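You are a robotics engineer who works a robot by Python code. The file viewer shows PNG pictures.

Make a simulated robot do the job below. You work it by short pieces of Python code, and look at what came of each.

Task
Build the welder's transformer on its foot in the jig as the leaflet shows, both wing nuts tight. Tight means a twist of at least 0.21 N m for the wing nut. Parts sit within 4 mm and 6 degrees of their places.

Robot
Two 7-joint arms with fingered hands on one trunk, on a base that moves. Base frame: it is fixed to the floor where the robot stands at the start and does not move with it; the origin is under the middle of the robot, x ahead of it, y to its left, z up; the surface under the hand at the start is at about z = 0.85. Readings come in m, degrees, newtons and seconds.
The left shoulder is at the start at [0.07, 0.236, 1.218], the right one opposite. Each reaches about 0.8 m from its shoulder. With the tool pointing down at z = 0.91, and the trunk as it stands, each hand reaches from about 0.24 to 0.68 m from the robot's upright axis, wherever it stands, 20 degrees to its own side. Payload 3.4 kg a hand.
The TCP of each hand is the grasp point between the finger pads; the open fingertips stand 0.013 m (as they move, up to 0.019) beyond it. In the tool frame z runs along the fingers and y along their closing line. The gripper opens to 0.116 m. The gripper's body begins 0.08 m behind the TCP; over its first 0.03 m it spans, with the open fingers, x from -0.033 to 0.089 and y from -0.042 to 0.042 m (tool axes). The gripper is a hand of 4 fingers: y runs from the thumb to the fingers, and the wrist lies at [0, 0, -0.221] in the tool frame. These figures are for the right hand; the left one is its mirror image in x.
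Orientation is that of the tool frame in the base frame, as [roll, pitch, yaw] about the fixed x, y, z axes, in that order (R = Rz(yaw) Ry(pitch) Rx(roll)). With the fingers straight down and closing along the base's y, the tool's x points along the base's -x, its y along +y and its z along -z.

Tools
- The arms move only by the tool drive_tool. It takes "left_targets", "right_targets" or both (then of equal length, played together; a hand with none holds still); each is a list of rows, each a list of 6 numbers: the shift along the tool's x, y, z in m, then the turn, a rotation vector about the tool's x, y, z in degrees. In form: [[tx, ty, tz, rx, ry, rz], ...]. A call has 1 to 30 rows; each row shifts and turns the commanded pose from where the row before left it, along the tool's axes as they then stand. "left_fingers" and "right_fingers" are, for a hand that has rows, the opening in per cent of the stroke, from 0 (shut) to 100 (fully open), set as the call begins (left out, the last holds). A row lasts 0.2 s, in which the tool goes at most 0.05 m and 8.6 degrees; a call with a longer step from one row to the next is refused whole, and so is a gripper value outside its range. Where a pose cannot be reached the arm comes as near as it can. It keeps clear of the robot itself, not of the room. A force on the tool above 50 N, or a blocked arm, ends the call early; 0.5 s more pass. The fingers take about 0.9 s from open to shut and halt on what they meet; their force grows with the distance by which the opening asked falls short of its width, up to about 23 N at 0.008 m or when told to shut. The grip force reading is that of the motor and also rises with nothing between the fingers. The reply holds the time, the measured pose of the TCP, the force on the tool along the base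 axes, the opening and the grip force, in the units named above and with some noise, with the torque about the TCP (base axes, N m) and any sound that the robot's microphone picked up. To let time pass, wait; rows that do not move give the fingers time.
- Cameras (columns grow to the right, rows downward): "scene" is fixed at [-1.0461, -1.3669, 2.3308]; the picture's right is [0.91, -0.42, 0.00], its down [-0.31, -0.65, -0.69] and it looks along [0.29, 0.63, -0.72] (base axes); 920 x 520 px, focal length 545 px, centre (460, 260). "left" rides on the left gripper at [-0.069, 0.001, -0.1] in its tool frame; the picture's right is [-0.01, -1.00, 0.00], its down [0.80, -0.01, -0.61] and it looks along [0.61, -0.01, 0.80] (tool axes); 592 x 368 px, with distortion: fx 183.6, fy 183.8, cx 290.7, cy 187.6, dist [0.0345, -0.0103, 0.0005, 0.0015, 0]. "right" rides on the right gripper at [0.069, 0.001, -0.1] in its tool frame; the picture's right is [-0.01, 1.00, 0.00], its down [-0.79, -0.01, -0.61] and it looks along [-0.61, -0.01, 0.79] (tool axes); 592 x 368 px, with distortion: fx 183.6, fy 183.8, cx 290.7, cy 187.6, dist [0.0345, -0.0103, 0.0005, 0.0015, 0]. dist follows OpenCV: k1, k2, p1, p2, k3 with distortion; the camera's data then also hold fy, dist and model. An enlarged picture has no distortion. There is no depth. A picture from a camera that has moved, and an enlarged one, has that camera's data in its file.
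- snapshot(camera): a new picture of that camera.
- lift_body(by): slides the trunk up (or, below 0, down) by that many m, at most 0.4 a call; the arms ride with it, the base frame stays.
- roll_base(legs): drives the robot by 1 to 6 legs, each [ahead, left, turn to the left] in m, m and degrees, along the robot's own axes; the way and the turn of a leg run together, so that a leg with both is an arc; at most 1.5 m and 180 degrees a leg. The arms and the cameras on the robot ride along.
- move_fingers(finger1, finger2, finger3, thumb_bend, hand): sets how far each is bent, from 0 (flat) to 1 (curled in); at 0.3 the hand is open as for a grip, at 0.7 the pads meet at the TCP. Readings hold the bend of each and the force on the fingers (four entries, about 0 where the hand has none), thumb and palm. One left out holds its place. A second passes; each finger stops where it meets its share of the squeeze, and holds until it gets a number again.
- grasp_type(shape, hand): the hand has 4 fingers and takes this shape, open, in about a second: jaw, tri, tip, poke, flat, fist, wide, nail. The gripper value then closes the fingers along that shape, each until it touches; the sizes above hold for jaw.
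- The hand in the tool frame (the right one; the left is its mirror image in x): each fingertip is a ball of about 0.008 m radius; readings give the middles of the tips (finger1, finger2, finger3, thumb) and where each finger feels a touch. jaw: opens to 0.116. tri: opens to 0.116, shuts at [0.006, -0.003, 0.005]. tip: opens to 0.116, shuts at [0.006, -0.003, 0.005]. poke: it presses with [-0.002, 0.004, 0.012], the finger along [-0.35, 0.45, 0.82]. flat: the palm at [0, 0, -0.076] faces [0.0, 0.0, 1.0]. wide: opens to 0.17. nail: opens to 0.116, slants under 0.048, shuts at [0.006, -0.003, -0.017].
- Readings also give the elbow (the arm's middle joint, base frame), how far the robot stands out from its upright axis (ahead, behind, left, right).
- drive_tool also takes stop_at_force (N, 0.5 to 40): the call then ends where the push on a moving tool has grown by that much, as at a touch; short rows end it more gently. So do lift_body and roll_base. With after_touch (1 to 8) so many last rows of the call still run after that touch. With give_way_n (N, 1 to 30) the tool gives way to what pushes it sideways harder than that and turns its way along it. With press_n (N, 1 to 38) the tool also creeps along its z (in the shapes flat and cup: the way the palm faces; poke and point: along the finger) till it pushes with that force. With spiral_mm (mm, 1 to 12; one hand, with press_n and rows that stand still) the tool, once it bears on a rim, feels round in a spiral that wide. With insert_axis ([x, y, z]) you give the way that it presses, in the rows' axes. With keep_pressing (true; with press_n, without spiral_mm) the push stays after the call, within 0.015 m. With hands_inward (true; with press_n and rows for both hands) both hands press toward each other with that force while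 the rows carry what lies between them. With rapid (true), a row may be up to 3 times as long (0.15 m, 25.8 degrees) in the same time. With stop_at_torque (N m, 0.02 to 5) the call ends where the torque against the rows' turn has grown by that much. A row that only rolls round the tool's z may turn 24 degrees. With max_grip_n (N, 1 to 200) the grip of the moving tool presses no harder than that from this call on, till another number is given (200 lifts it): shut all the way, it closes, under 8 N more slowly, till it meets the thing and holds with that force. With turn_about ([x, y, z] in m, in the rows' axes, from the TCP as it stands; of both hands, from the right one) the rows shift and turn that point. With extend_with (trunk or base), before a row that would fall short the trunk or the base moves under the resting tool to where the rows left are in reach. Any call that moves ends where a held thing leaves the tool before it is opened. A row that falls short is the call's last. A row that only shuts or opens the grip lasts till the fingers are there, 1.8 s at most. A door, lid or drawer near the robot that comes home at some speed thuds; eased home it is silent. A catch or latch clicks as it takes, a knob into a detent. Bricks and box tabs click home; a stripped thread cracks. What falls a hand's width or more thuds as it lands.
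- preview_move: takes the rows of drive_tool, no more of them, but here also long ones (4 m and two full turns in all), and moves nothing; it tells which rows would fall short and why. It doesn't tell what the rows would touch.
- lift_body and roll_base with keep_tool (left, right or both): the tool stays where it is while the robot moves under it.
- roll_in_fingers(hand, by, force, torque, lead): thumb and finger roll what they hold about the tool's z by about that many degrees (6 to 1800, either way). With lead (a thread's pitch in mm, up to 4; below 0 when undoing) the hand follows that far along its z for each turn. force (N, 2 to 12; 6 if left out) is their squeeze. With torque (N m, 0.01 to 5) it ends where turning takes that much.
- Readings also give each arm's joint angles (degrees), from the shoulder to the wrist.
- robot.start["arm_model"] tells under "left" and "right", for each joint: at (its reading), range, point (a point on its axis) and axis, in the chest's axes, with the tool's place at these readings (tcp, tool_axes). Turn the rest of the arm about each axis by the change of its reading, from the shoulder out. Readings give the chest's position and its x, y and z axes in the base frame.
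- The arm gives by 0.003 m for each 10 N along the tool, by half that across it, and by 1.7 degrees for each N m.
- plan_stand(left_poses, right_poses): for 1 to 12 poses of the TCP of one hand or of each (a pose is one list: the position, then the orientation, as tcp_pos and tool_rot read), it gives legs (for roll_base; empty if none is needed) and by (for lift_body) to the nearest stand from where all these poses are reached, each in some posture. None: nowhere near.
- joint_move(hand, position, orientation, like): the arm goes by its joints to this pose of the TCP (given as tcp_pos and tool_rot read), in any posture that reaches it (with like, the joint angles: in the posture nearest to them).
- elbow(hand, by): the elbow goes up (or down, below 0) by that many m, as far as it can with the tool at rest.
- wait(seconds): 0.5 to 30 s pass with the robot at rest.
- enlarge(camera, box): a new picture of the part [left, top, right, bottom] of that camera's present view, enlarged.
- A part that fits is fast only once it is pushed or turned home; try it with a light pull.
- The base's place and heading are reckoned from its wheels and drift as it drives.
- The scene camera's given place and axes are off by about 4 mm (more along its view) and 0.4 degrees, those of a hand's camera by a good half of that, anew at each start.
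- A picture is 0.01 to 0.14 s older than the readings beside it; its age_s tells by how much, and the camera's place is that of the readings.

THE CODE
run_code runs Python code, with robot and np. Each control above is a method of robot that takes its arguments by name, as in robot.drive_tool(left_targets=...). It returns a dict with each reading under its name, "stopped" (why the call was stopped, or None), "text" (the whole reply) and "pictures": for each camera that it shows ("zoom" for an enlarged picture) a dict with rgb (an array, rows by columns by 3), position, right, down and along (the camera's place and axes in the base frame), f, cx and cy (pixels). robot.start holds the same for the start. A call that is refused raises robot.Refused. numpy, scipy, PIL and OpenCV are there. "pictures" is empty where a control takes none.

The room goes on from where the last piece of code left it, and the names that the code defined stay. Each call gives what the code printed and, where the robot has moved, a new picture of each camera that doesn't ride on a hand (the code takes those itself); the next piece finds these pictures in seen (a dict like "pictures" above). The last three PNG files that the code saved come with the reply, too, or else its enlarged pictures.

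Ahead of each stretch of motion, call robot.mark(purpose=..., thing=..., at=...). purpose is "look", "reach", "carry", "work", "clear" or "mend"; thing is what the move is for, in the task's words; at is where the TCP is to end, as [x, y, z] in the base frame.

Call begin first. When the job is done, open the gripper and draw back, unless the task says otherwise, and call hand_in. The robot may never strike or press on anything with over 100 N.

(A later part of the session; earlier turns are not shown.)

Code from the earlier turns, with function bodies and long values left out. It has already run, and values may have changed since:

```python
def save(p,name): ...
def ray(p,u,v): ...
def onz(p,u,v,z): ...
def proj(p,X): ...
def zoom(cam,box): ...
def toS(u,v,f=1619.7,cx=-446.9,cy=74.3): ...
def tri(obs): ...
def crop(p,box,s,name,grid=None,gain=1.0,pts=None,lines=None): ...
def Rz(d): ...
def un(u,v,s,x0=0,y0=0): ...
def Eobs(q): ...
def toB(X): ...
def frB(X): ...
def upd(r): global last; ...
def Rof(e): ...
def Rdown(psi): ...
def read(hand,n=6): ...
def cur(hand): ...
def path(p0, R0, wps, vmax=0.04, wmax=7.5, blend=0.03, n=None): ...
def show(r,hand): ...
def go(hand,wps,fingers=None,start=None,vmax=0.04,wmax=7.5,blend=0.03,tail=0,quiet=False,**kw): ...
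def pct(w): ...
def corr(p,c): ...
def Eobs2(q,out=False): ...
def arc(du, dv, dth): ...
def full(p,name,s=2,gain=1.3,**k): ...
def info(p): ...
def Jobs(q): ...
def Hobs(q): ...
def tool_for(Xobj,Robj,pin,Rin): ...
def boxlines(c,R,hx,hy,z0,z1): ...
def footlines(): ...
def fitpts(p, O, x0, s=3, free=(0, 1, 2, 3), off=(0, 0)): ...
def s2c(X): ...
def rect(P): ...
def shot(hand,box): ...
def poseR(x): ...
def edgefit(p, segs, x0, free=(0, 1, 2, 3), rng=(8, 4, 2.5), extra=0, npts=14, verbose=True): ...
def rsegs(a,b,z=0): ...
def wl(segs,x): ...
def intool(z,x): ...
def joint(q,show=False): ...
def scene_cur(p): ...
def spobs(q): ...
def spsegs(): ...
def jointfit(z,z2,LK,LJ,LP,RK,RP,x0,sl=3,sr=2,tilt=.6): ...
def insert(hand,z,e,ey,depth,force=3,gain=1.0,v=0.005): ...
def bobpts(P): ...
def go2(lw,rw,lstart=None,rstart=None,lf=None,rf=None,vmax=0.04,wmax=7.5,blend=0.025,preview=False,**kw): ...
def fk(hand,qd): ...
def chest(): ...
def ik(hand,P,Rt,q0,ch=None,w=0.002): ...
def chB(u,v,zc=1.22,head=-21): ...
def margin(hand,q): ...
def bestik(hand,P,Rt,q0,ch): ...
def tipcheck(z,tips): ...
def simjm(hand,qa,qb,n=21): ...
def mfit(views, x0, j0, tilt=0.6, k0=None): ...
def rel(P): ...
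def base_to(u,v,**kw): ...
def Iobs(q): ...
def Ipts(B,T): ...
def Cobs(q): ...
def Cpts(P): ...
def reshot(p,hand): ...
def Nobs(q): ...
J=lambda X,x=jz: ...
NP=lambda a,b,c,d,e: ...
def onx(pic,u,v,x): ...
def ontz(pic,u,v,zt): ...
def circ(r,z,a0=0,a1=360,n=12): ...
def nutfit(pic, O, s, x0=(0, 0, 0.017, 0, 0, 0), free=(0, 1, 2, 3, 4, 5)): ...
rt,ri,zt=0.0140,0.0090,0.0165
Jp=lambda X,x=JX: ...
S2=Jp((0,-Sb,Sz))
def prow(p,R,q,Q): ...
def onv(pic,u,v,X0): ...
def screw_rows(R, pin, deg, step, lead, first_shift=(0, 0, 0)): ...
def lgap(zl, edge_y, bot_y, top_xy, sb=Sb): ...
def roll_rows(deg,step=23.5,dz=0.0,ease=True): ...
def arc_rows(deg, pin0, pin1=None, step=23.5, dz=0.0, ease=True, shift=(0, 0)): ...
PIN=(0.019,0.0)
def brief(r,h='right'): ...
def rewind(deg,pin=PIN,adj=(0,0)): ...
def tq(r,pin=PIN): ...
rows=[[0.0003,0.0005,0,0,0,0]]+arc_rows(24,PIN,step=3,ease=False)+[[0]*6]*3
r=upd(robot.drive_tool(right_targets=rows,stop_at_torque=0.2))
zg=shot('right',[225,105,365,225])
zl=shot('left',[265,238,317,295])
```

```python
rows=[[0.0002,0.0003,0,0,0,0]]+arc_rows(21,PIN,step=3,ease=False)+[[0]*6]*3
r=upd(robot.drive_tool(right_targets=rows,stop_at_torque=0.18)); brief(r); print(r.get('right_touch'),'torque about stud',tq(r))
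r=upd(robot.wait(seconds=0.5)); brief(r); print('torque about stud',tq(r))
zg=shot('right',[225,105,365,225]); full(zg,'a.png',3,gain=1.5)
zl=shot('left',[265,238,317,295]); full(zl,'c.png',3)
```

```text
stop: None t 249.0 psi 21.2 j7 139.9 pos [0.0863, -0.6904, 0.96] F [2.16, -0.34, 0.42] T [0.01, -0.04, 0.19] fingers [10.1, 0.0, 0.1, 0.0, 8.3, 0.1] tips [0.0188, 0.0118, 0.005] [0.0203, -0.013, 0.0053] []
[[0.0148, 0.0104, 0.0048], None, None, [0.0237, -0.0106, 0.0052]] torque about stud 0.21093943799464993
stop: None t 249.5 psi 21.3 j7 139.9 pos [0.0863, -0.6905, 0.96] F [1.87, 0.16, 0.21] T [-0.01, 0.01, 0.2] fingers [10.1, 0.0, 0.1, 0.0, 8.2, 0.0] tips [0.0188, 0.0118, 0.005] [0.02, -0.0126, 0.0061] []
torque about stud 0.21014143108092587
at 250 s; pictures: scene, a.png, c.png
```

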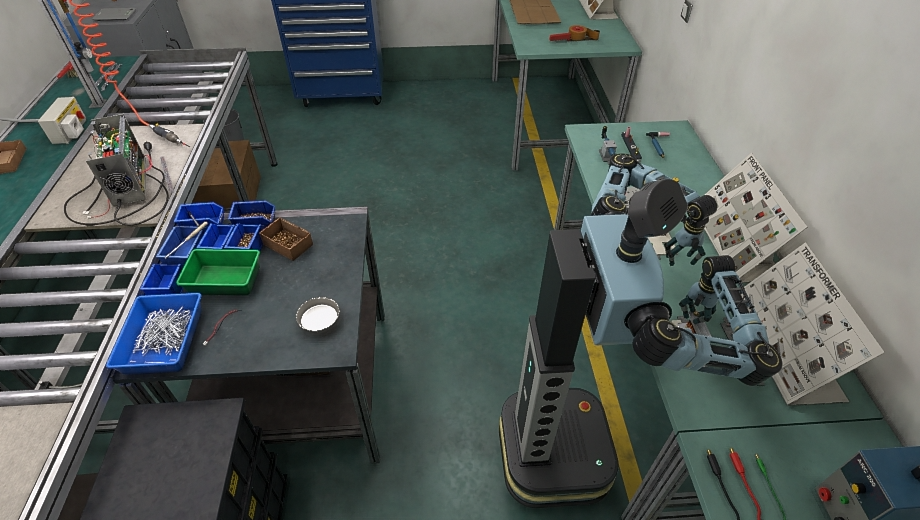

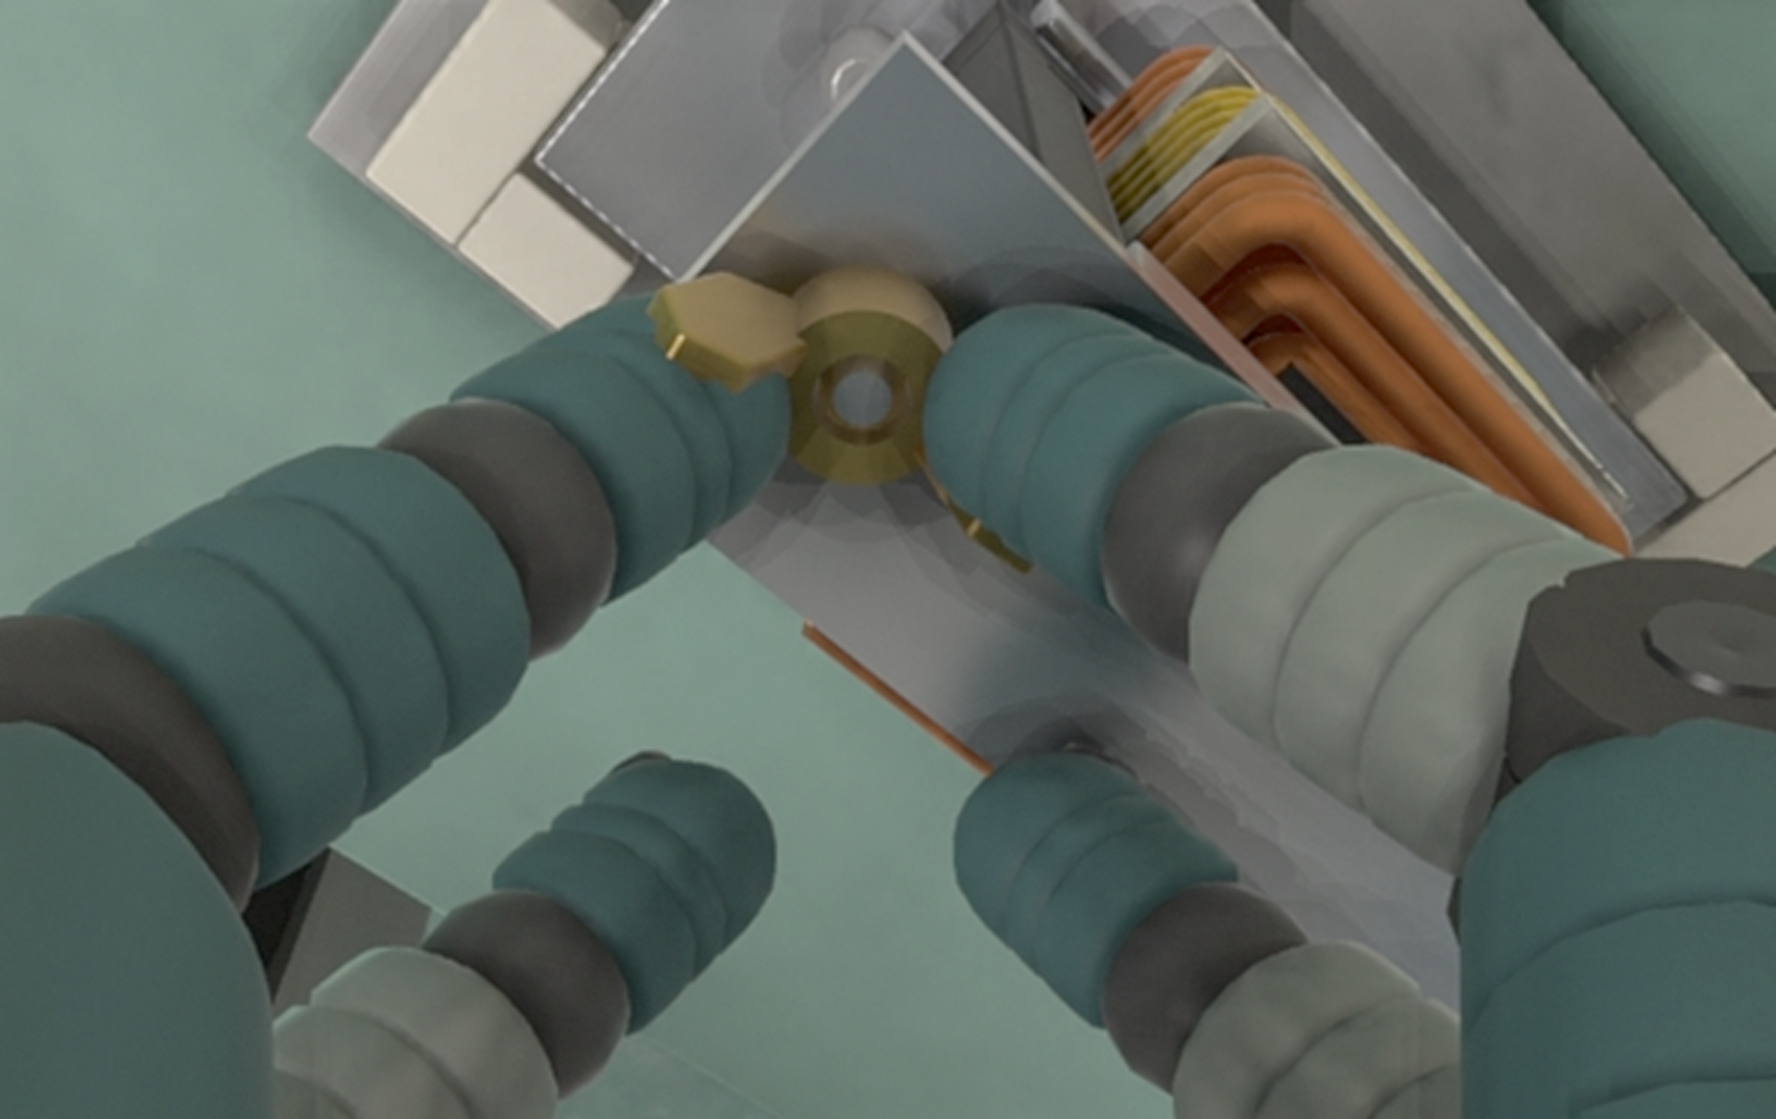

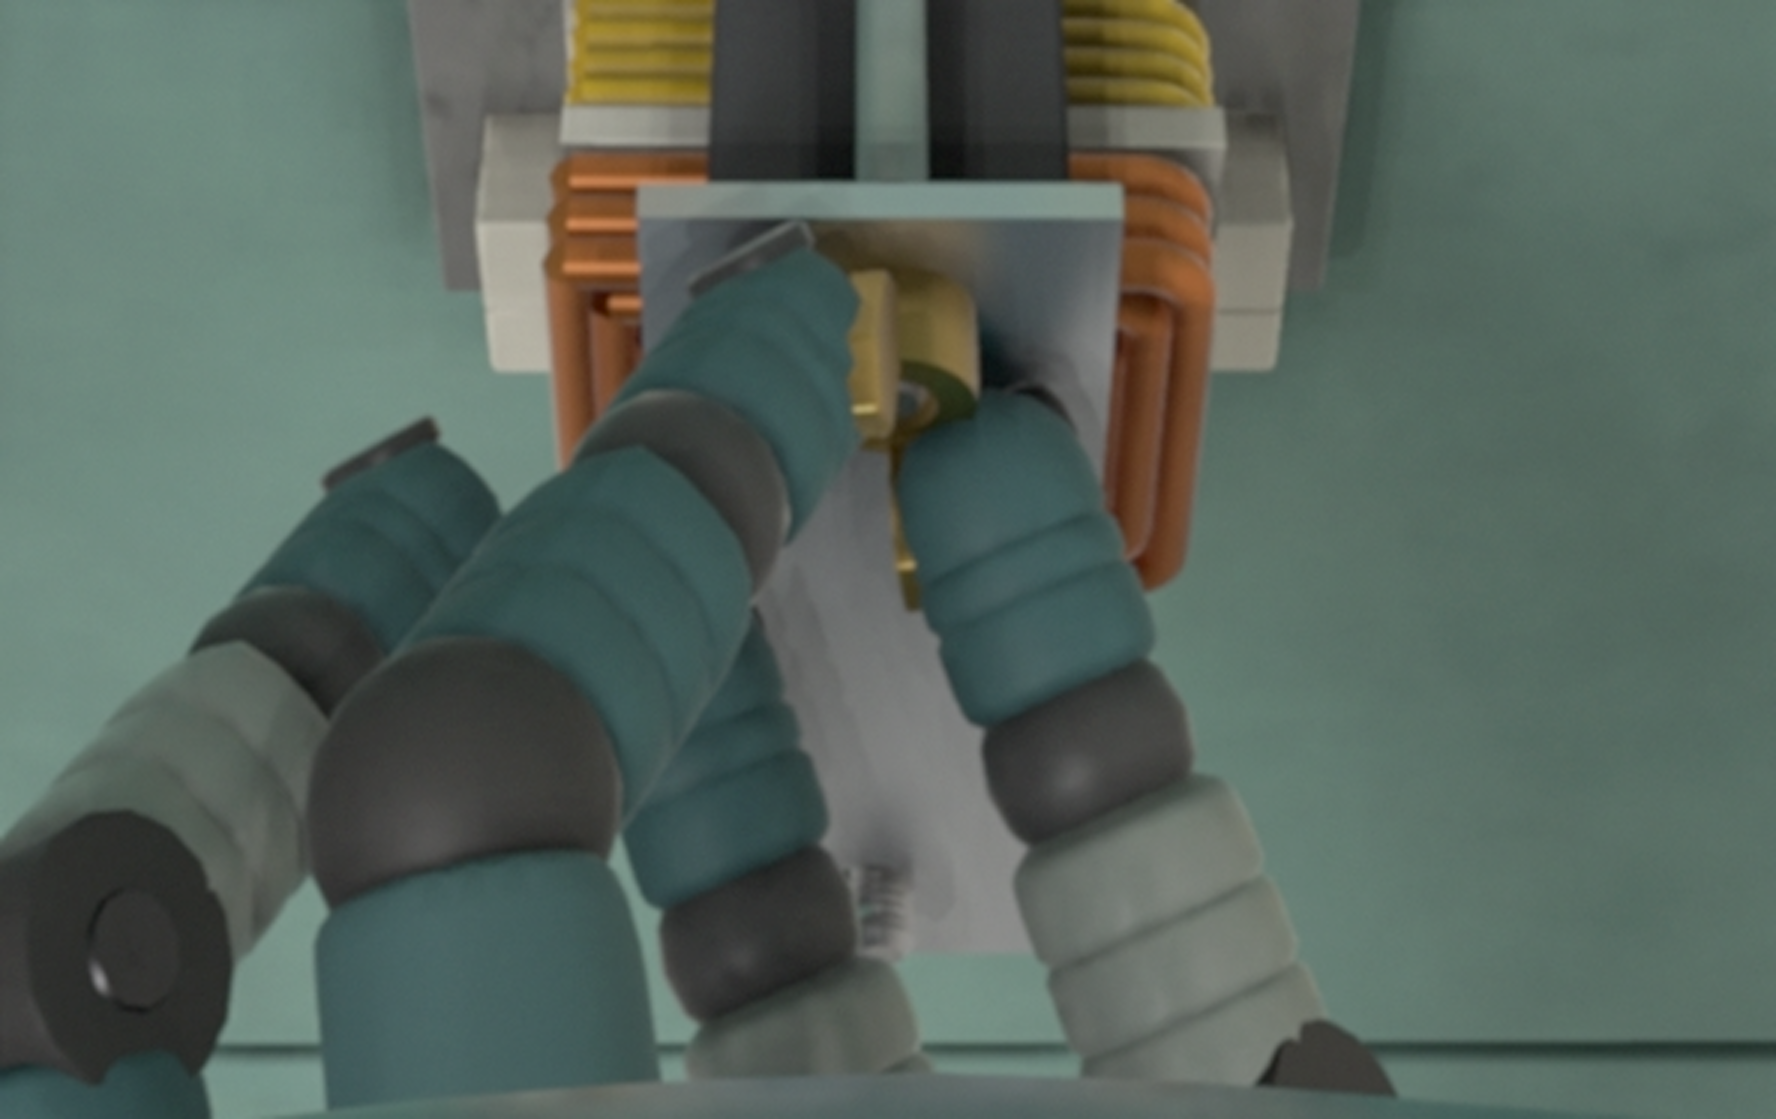

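```python
N2=np.array([0.2088,-0.8791,0.9107])+Rdown(169.3)@np.array([0.0196,-0.0312,0.0493]); print(N2)
R2=Rdown(158.9); g2=N2-R2@np.array([-0.004,0,0]); g2[2]=0.8705
robot.mark(purpose='reach',thing='second wing nut',at=[float(v) for v in g2])
p,R=cur('right')
wp=[(p+[0,0,0.035],Rdown(33)),(np.r_[g2[:2]*0.85+p[:2]*0.15,0.99],Rdown(135)),(g2+[0,0,0.03],R2)]
rows=[[0]*6]+path(p,R,wp,vmax=0.03,wmax=7.3,blend=0.025)
print(len(rows))
r=upd(robot.drive_tool(right_targets=rows,right_fingers=float(pct(0.024)))); brief(r)
zr=shot('right',[245,105,345,195]); full(zr,'a.png',3,gain=1.4)
zl=shot('left',[245,195,335,295]); full(zl,'c.png',3)
```

```text
[ 0.1837 -0.9061  0.8614]
21
stop: None t 255.8 psi 158.3 j7 -35.6 pos [0.1779, -0.9042, 0.9002] F [-0.5, -0.2, -0.1] T [0.01, -0.02, 0.05] fingers [0.0, 0.0, 0.0, 0.1, 0.0, 0.1] tips [0.0188, 0.0212, 0.0049] [0.0195, -0.0192, 0.0044] []
at 256 s; pictures: scene, a.png, c.png
```

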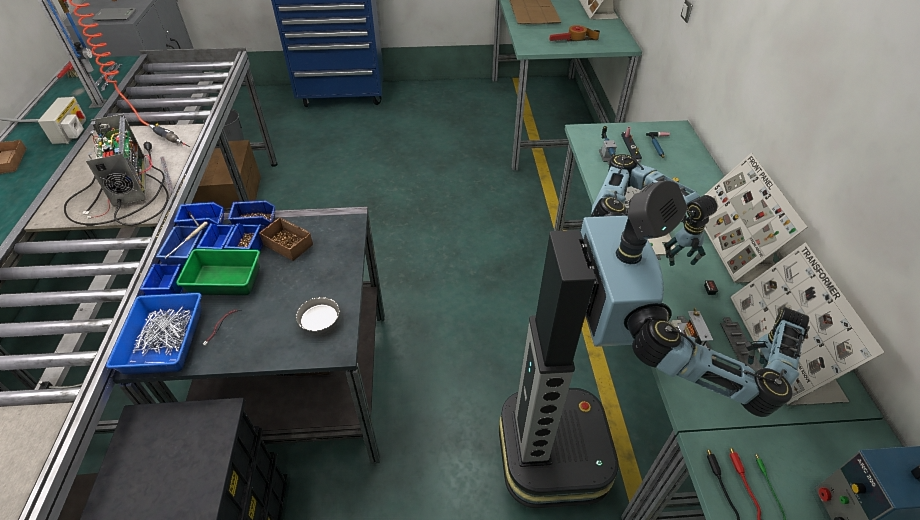

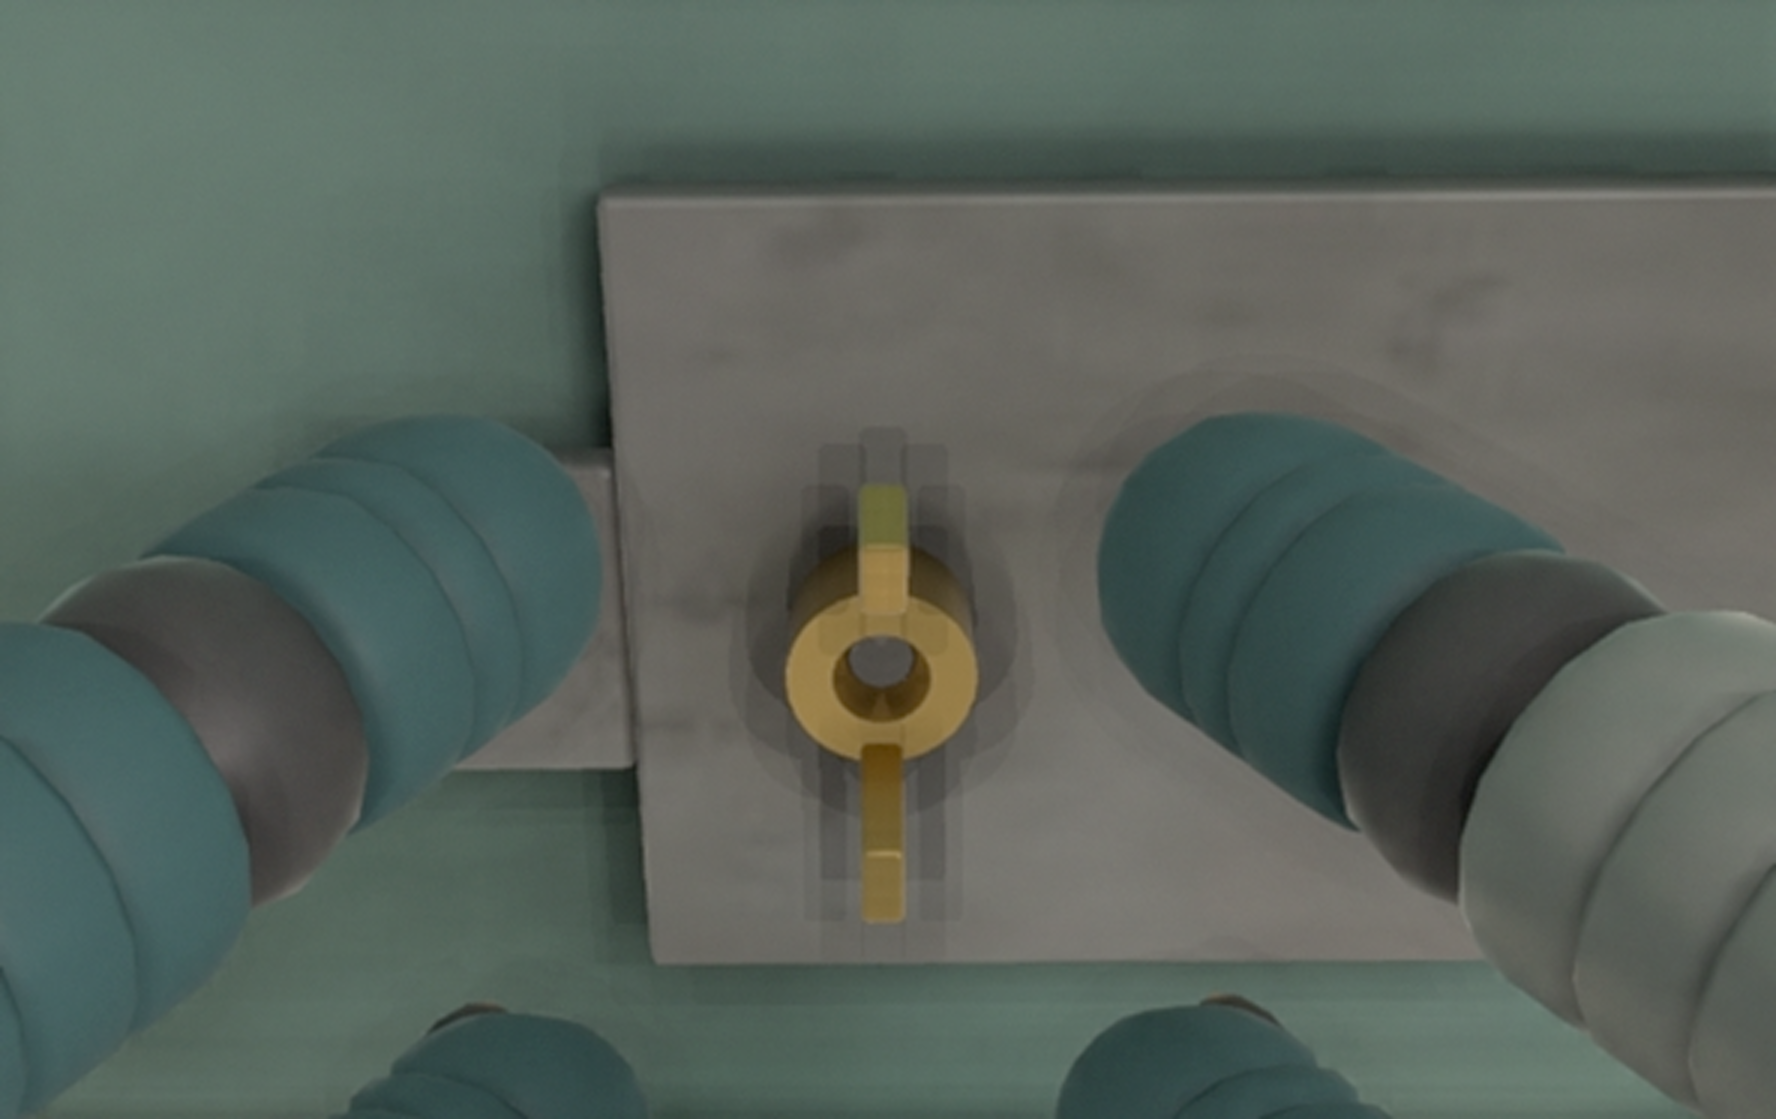

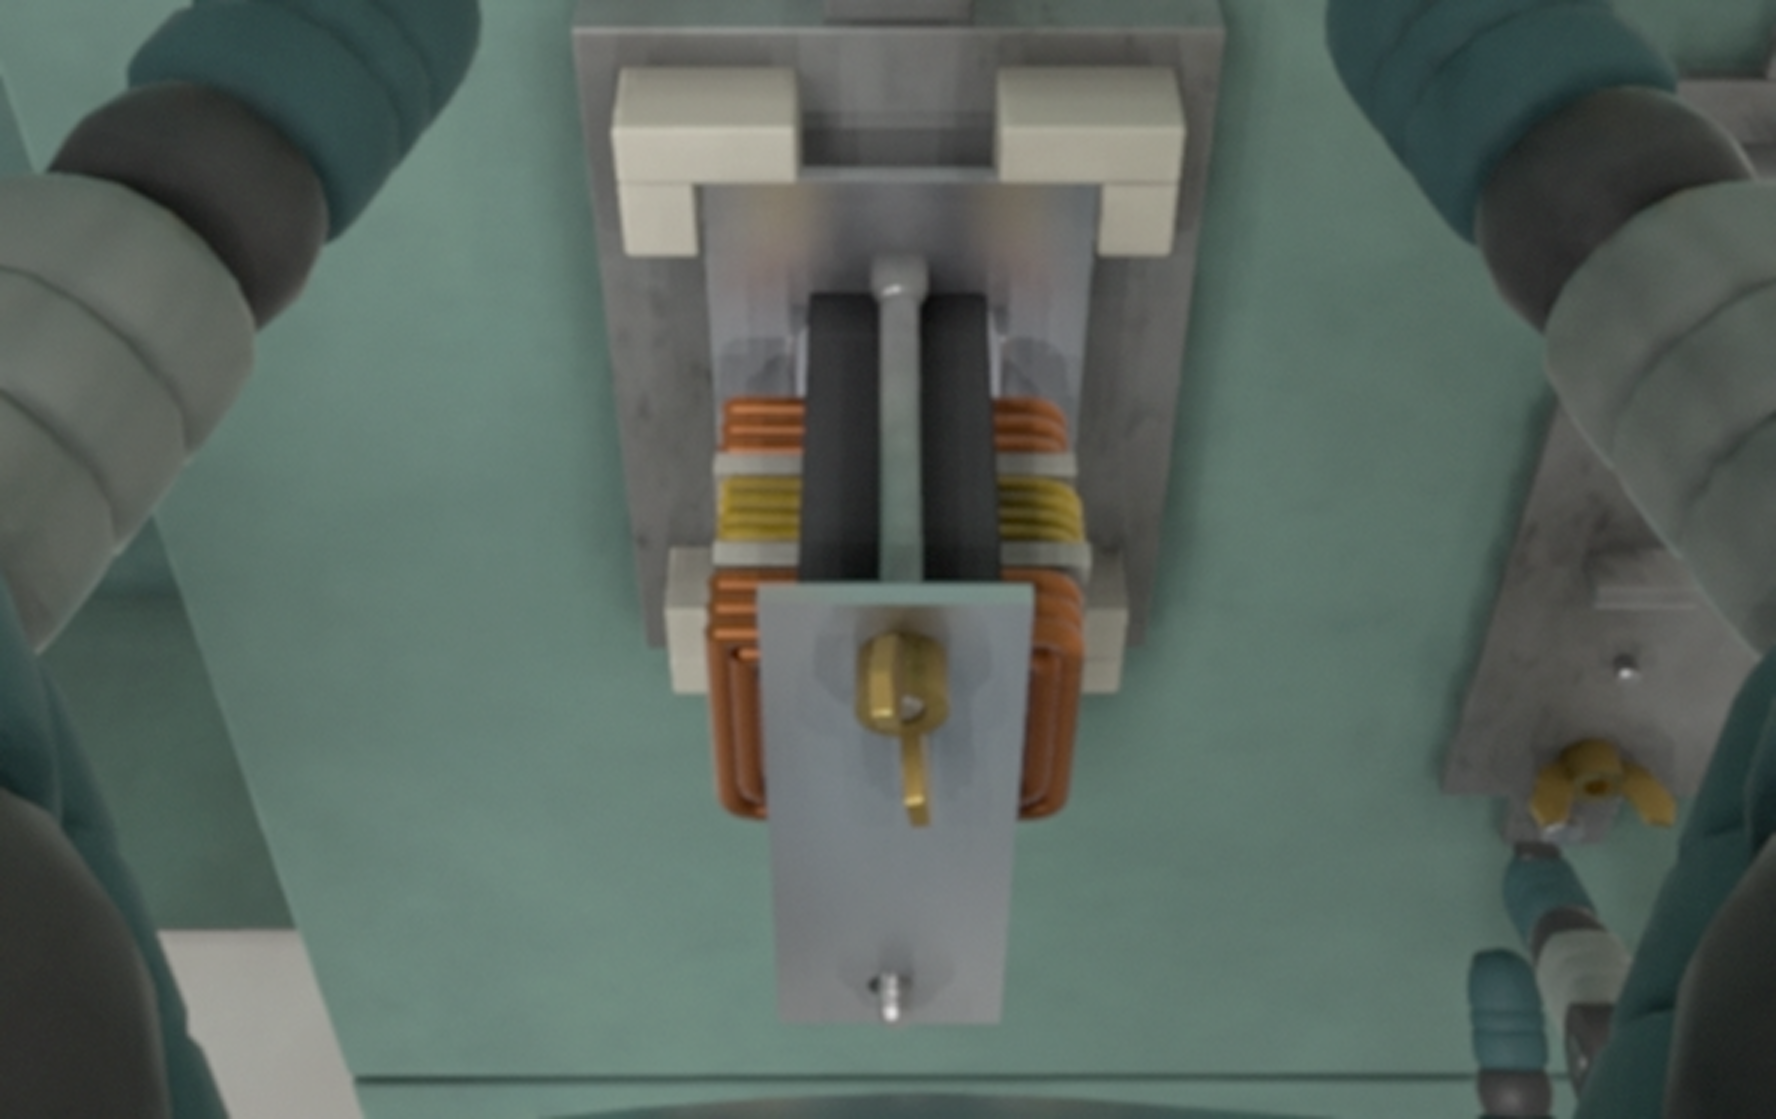

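```python
x=nutfit(zr,[((0,0,.008),882,678),((0,.0063,.008),787,676),((0,-.0063,.008),978,676),((.0158,0,.0125),883,488),((rt,0,zt),884,546),((ri,0,zt),884,614),((-ri,0,zt),883,852),((-rt,0,zt),884,921),((-.0063,0,.008),882,763),((-.0030,0,.008),882,721)],3,x0=(0,0,0.046,0,0,0),free=(0,1,2,5))
p,R=zr['tool'];print(p, R.T@(onz(zr,*un(882,678,3),0.8615)-p))
tgt=p+R@(x[:3]-np.array([-0.0040,0,0.0166])); print(tgt)
tgt[2]=0.5*(tgt[2]+0.8703)
r=go('right',[(tgt,R@Rz(x[5]))],start=zr['tool'],vmax=0.012,fingers=pct(0.014),quiet=True); brief(r)
zr=shot('right',[245,135,345,225]); full(zr,'a.png',3,gain=1.4)
```

```text
nut bottom in tool mm [-4.57  2.45 45.6 ] rot [ 0.   0.  -0.3] rms 0.82
[ 0.1782 -0.9055  0.8985] [-0.0042  0.0024  0.037 ]
[ 0.1795 -0.9035  0.8695]
stop: None t 257.3 psi 158.3 j7 -36.3 pos [0.1788, -0.9038, 0.8726] F [0.5, -0.6, 0.5] T [0.0, -0.04, -0.01] fingers [0.1, 0.0, 0.0, 0.0, 0.0, 0.0] tips [0.0197, 0.0145, 0.0046] [0.0189, -0.0155, 0.0055] []
at 257 s; pictures: scene, a.png
```

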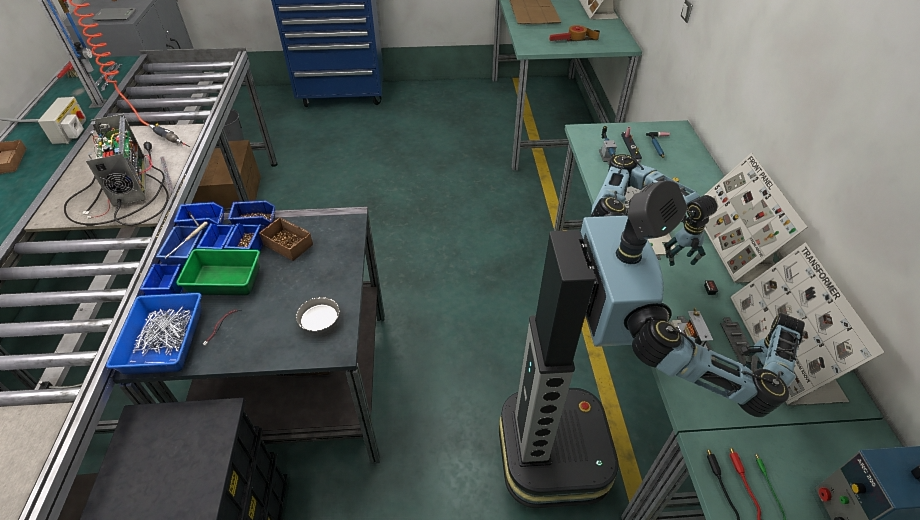

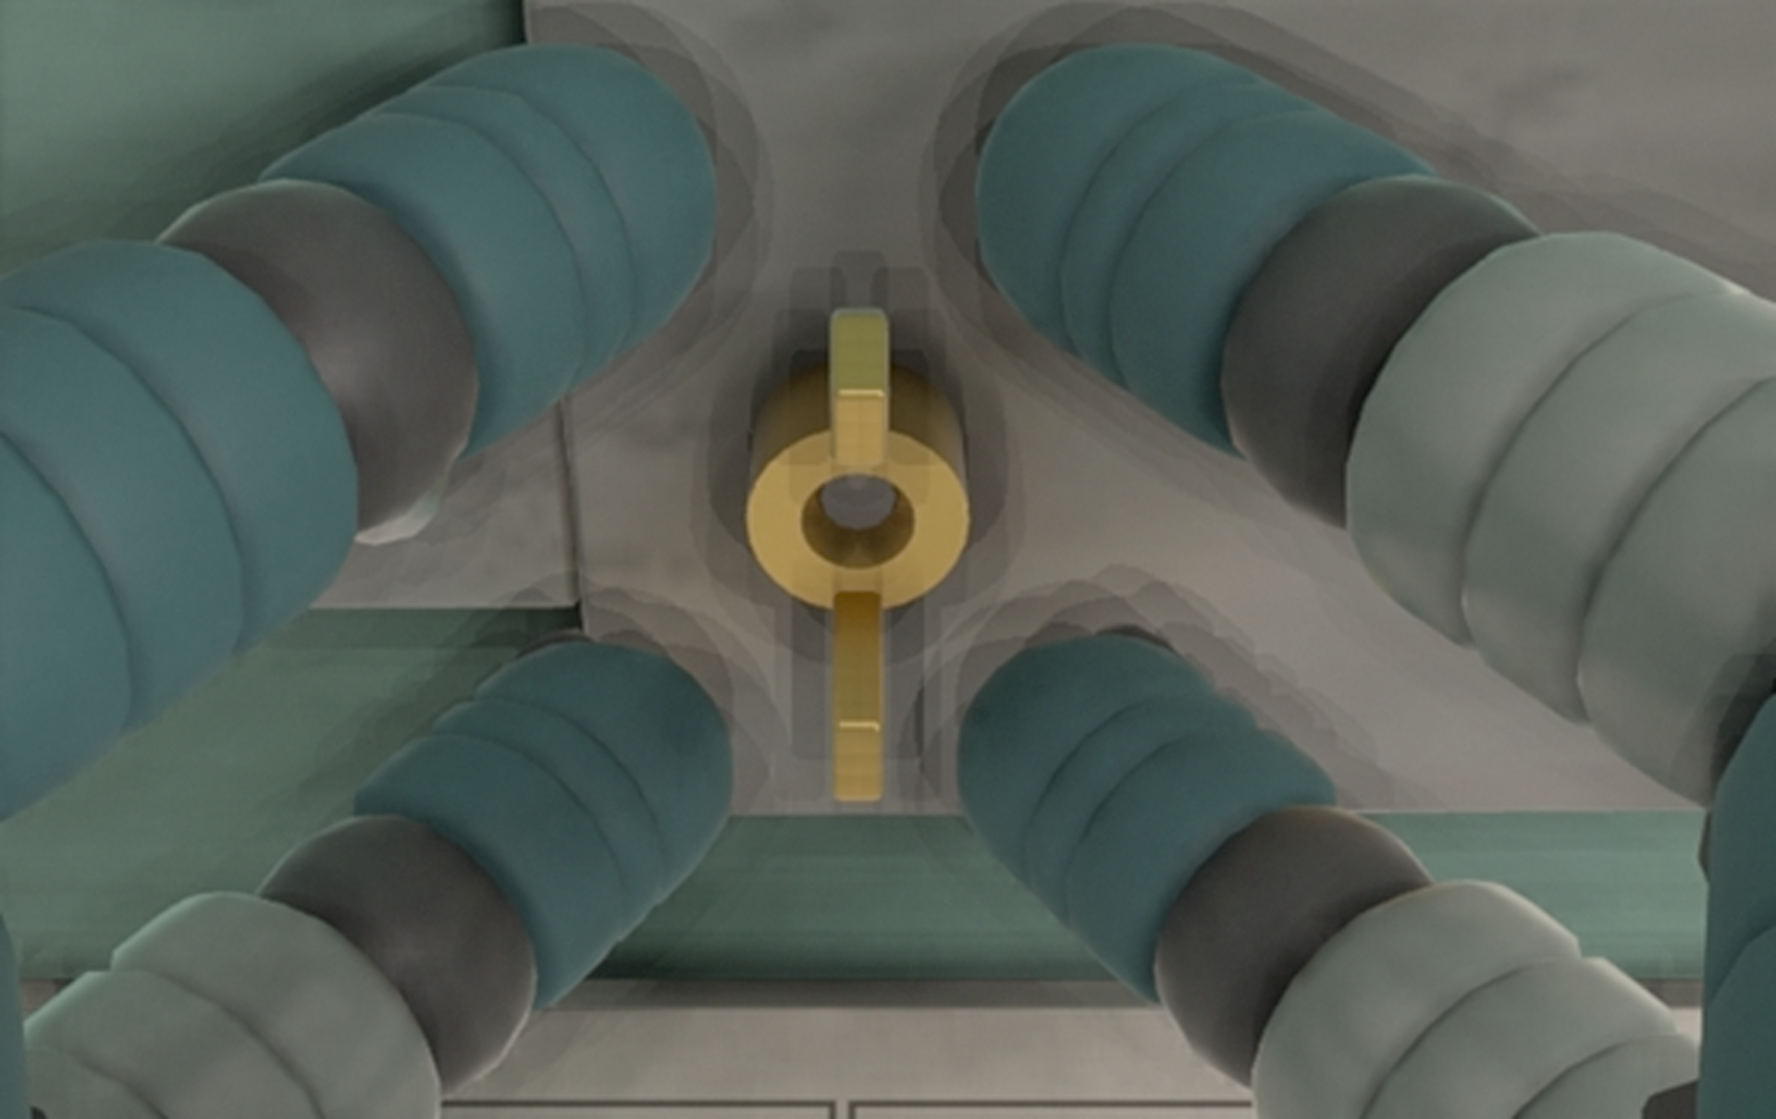

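```python
x=nutfit(zr,[((0,0,.008),858,521),((0,.0063,.008),747,519),((0,-.0063,.008),970,519),((.0158,0,.0125),859,311),((rt,0,zt),860,393),((ri,0,zt),860,466),((-ri,0,zt),858,725),((-rt,0,zt),858,799),((-.0063,0,.008),858,612),((-.0030,0,.008),858,568)],3,x0=(0,0,0.017,0,0,0),free=(0,1,2,5))
d=x[:3]-np.array([-0.0036,0.0001,0.0166]); d=np.clip(d,-0.002,0.002); print(d)
r=upd(robot.drive_tool(right_targets=[[float(d[0]),float(d[1]),float(d[2]),0,0,0]]))
r=upd(robot.drive_tool(right_targets=[[0]*6]*2,right_fingers=0,max_grip_n=10)); brief(r); print(r.get('right_touch'))
zg=shot('right',[277,155,312,205]); full(zg,'a.png',2,gain=1.6)
```

```text
nut bottom in tool mm [-3.13  0.61 17.48] rot [0.   0.   0.19] rms 1.11
[0.0005 0.0005 0.0009]
stop: None t 259.3 psi 158.3 j7 -36.3 pos [0.1794, -0.9029, 0.8701] F [-0.06, 0.15, 0.13] T [-0.02, 0.01, -0.02] fingers [0.1, 9.1, 9.2, 0.0, 0.0, 0.1] tips [0.0189, 0.0063, 0.0054] [0.0196, -0.0043, 0.0041] []
[None, [-0.0188, 0.0016, 0.0037], [-0.0192, -0.0021, 0.0042], None]
at 259 s; pictures: scene, a.png
```

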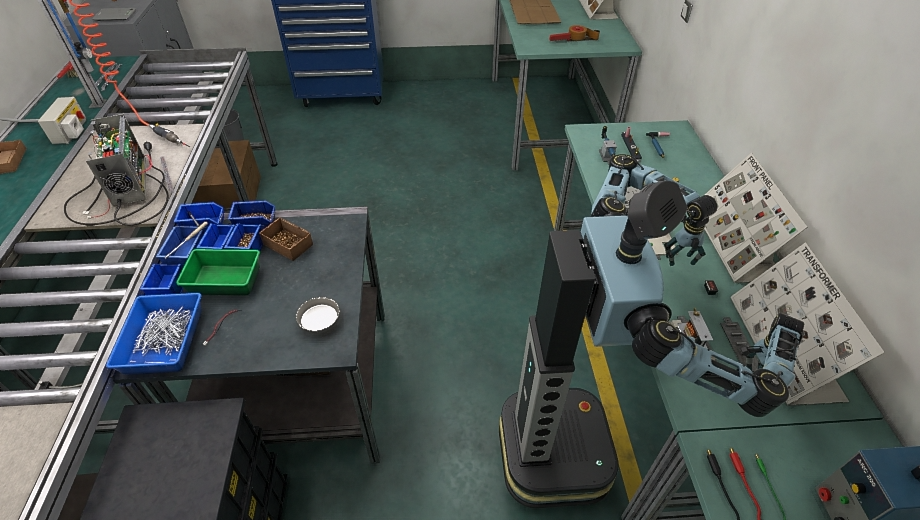

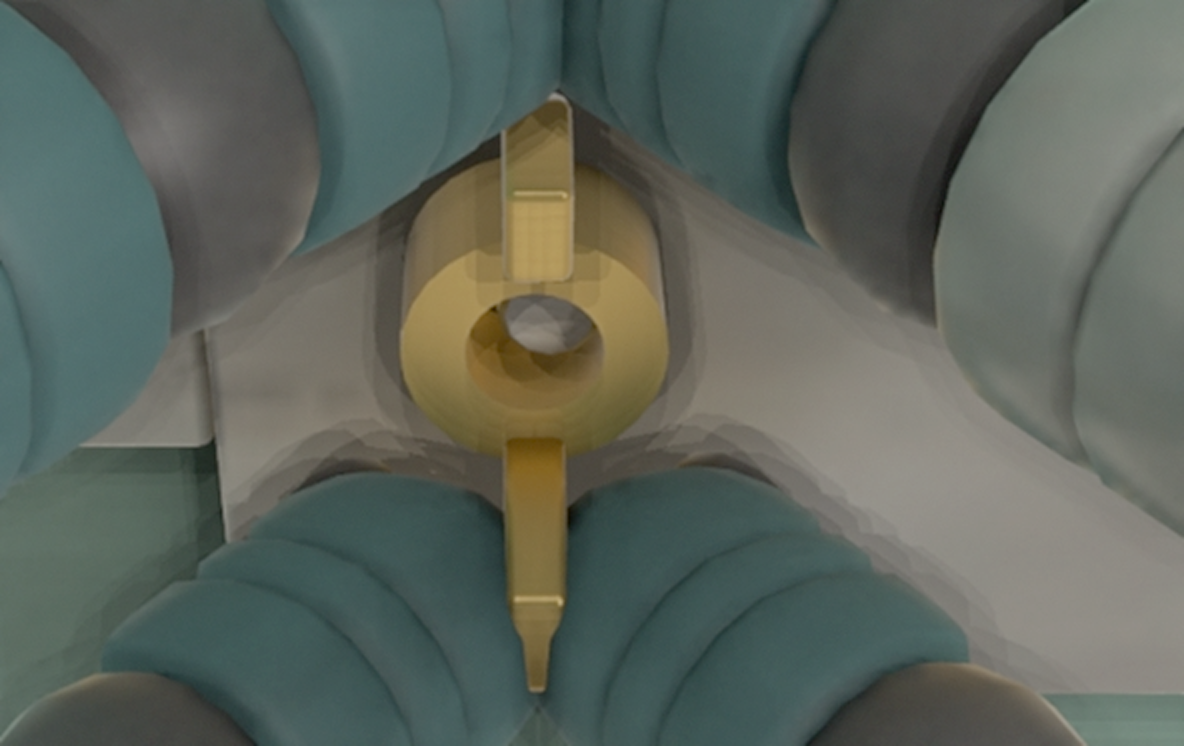

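```python
x=nutfit(zg,[((0,0,.008),535,352),((0,.0063,.008),402,348),((0,-.0063,.008),668,348),((rt,0,zt),539,195),((ri,0,zt),538,281),((-ri,0,zt),537,601),((-rt,0,zt),537,692),((-.0063,0,.008),536,461),((-.0030,0,.008),535,409)],2)
pinN=np.array([-0.0035,-0.0005,0.0165])
robot.mark(purpose='carry',thing='second wing nut',at=[float(S2[0]),float(S2[1]),0.965])
p,R=zg['tool']
Rn=Rdown(320); q=S2+frB([0.0,-0.001,0.006])-Rn@pinN
rows=[[0,0,-0.004,0,0,0],[0,0,-0.008,0,0,0]]
p1=p+R@np.array([0,0,-0.012])
wp=[(np.r_[p[:2]+0.15*(q[:2]-p[:2]),0.985],Rdown(210)),(np.r_[q[:2],0.996],Rdown(305)),(q,Rn)]
rows+=path(p1,R,wp,vmax=0.03,wmax=7.3,blend=0.03); print(len(rows))
r=upd(robot.drive_tool(right_targets=rows)); brief(r)
zr=shot('right',[200,20,390,260]); full(zr,'a.png',3)
zl=shot('left',[270,268,312,305]); full(zl,'b.png',2)
zg=shot('right',[277,155,312,205]); full(zg,'c.png',2,gain=1.6)
```

```text
nut bottom in tool mm [-4.1  -0.78 16.38] rot [ 0.68 -1.07  0.5 ] rms 1.83
26
stop: None t 265.0 psi -39.9 j7 -163.5 pos [0.0719, -0.7698, 0.9743] F [0.7, 0.7, 0.0] T [0.0, -0.02, 0.01] fingers [0.0, 9.3, 9.2, 0.2, 0.1, 0.0] tips [0.0189, 0.0063, 0.0054] [0.0196, -0.0043, 0.0041] []
at 265 s; pictures: scene, a.png, b.png, c.png
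```

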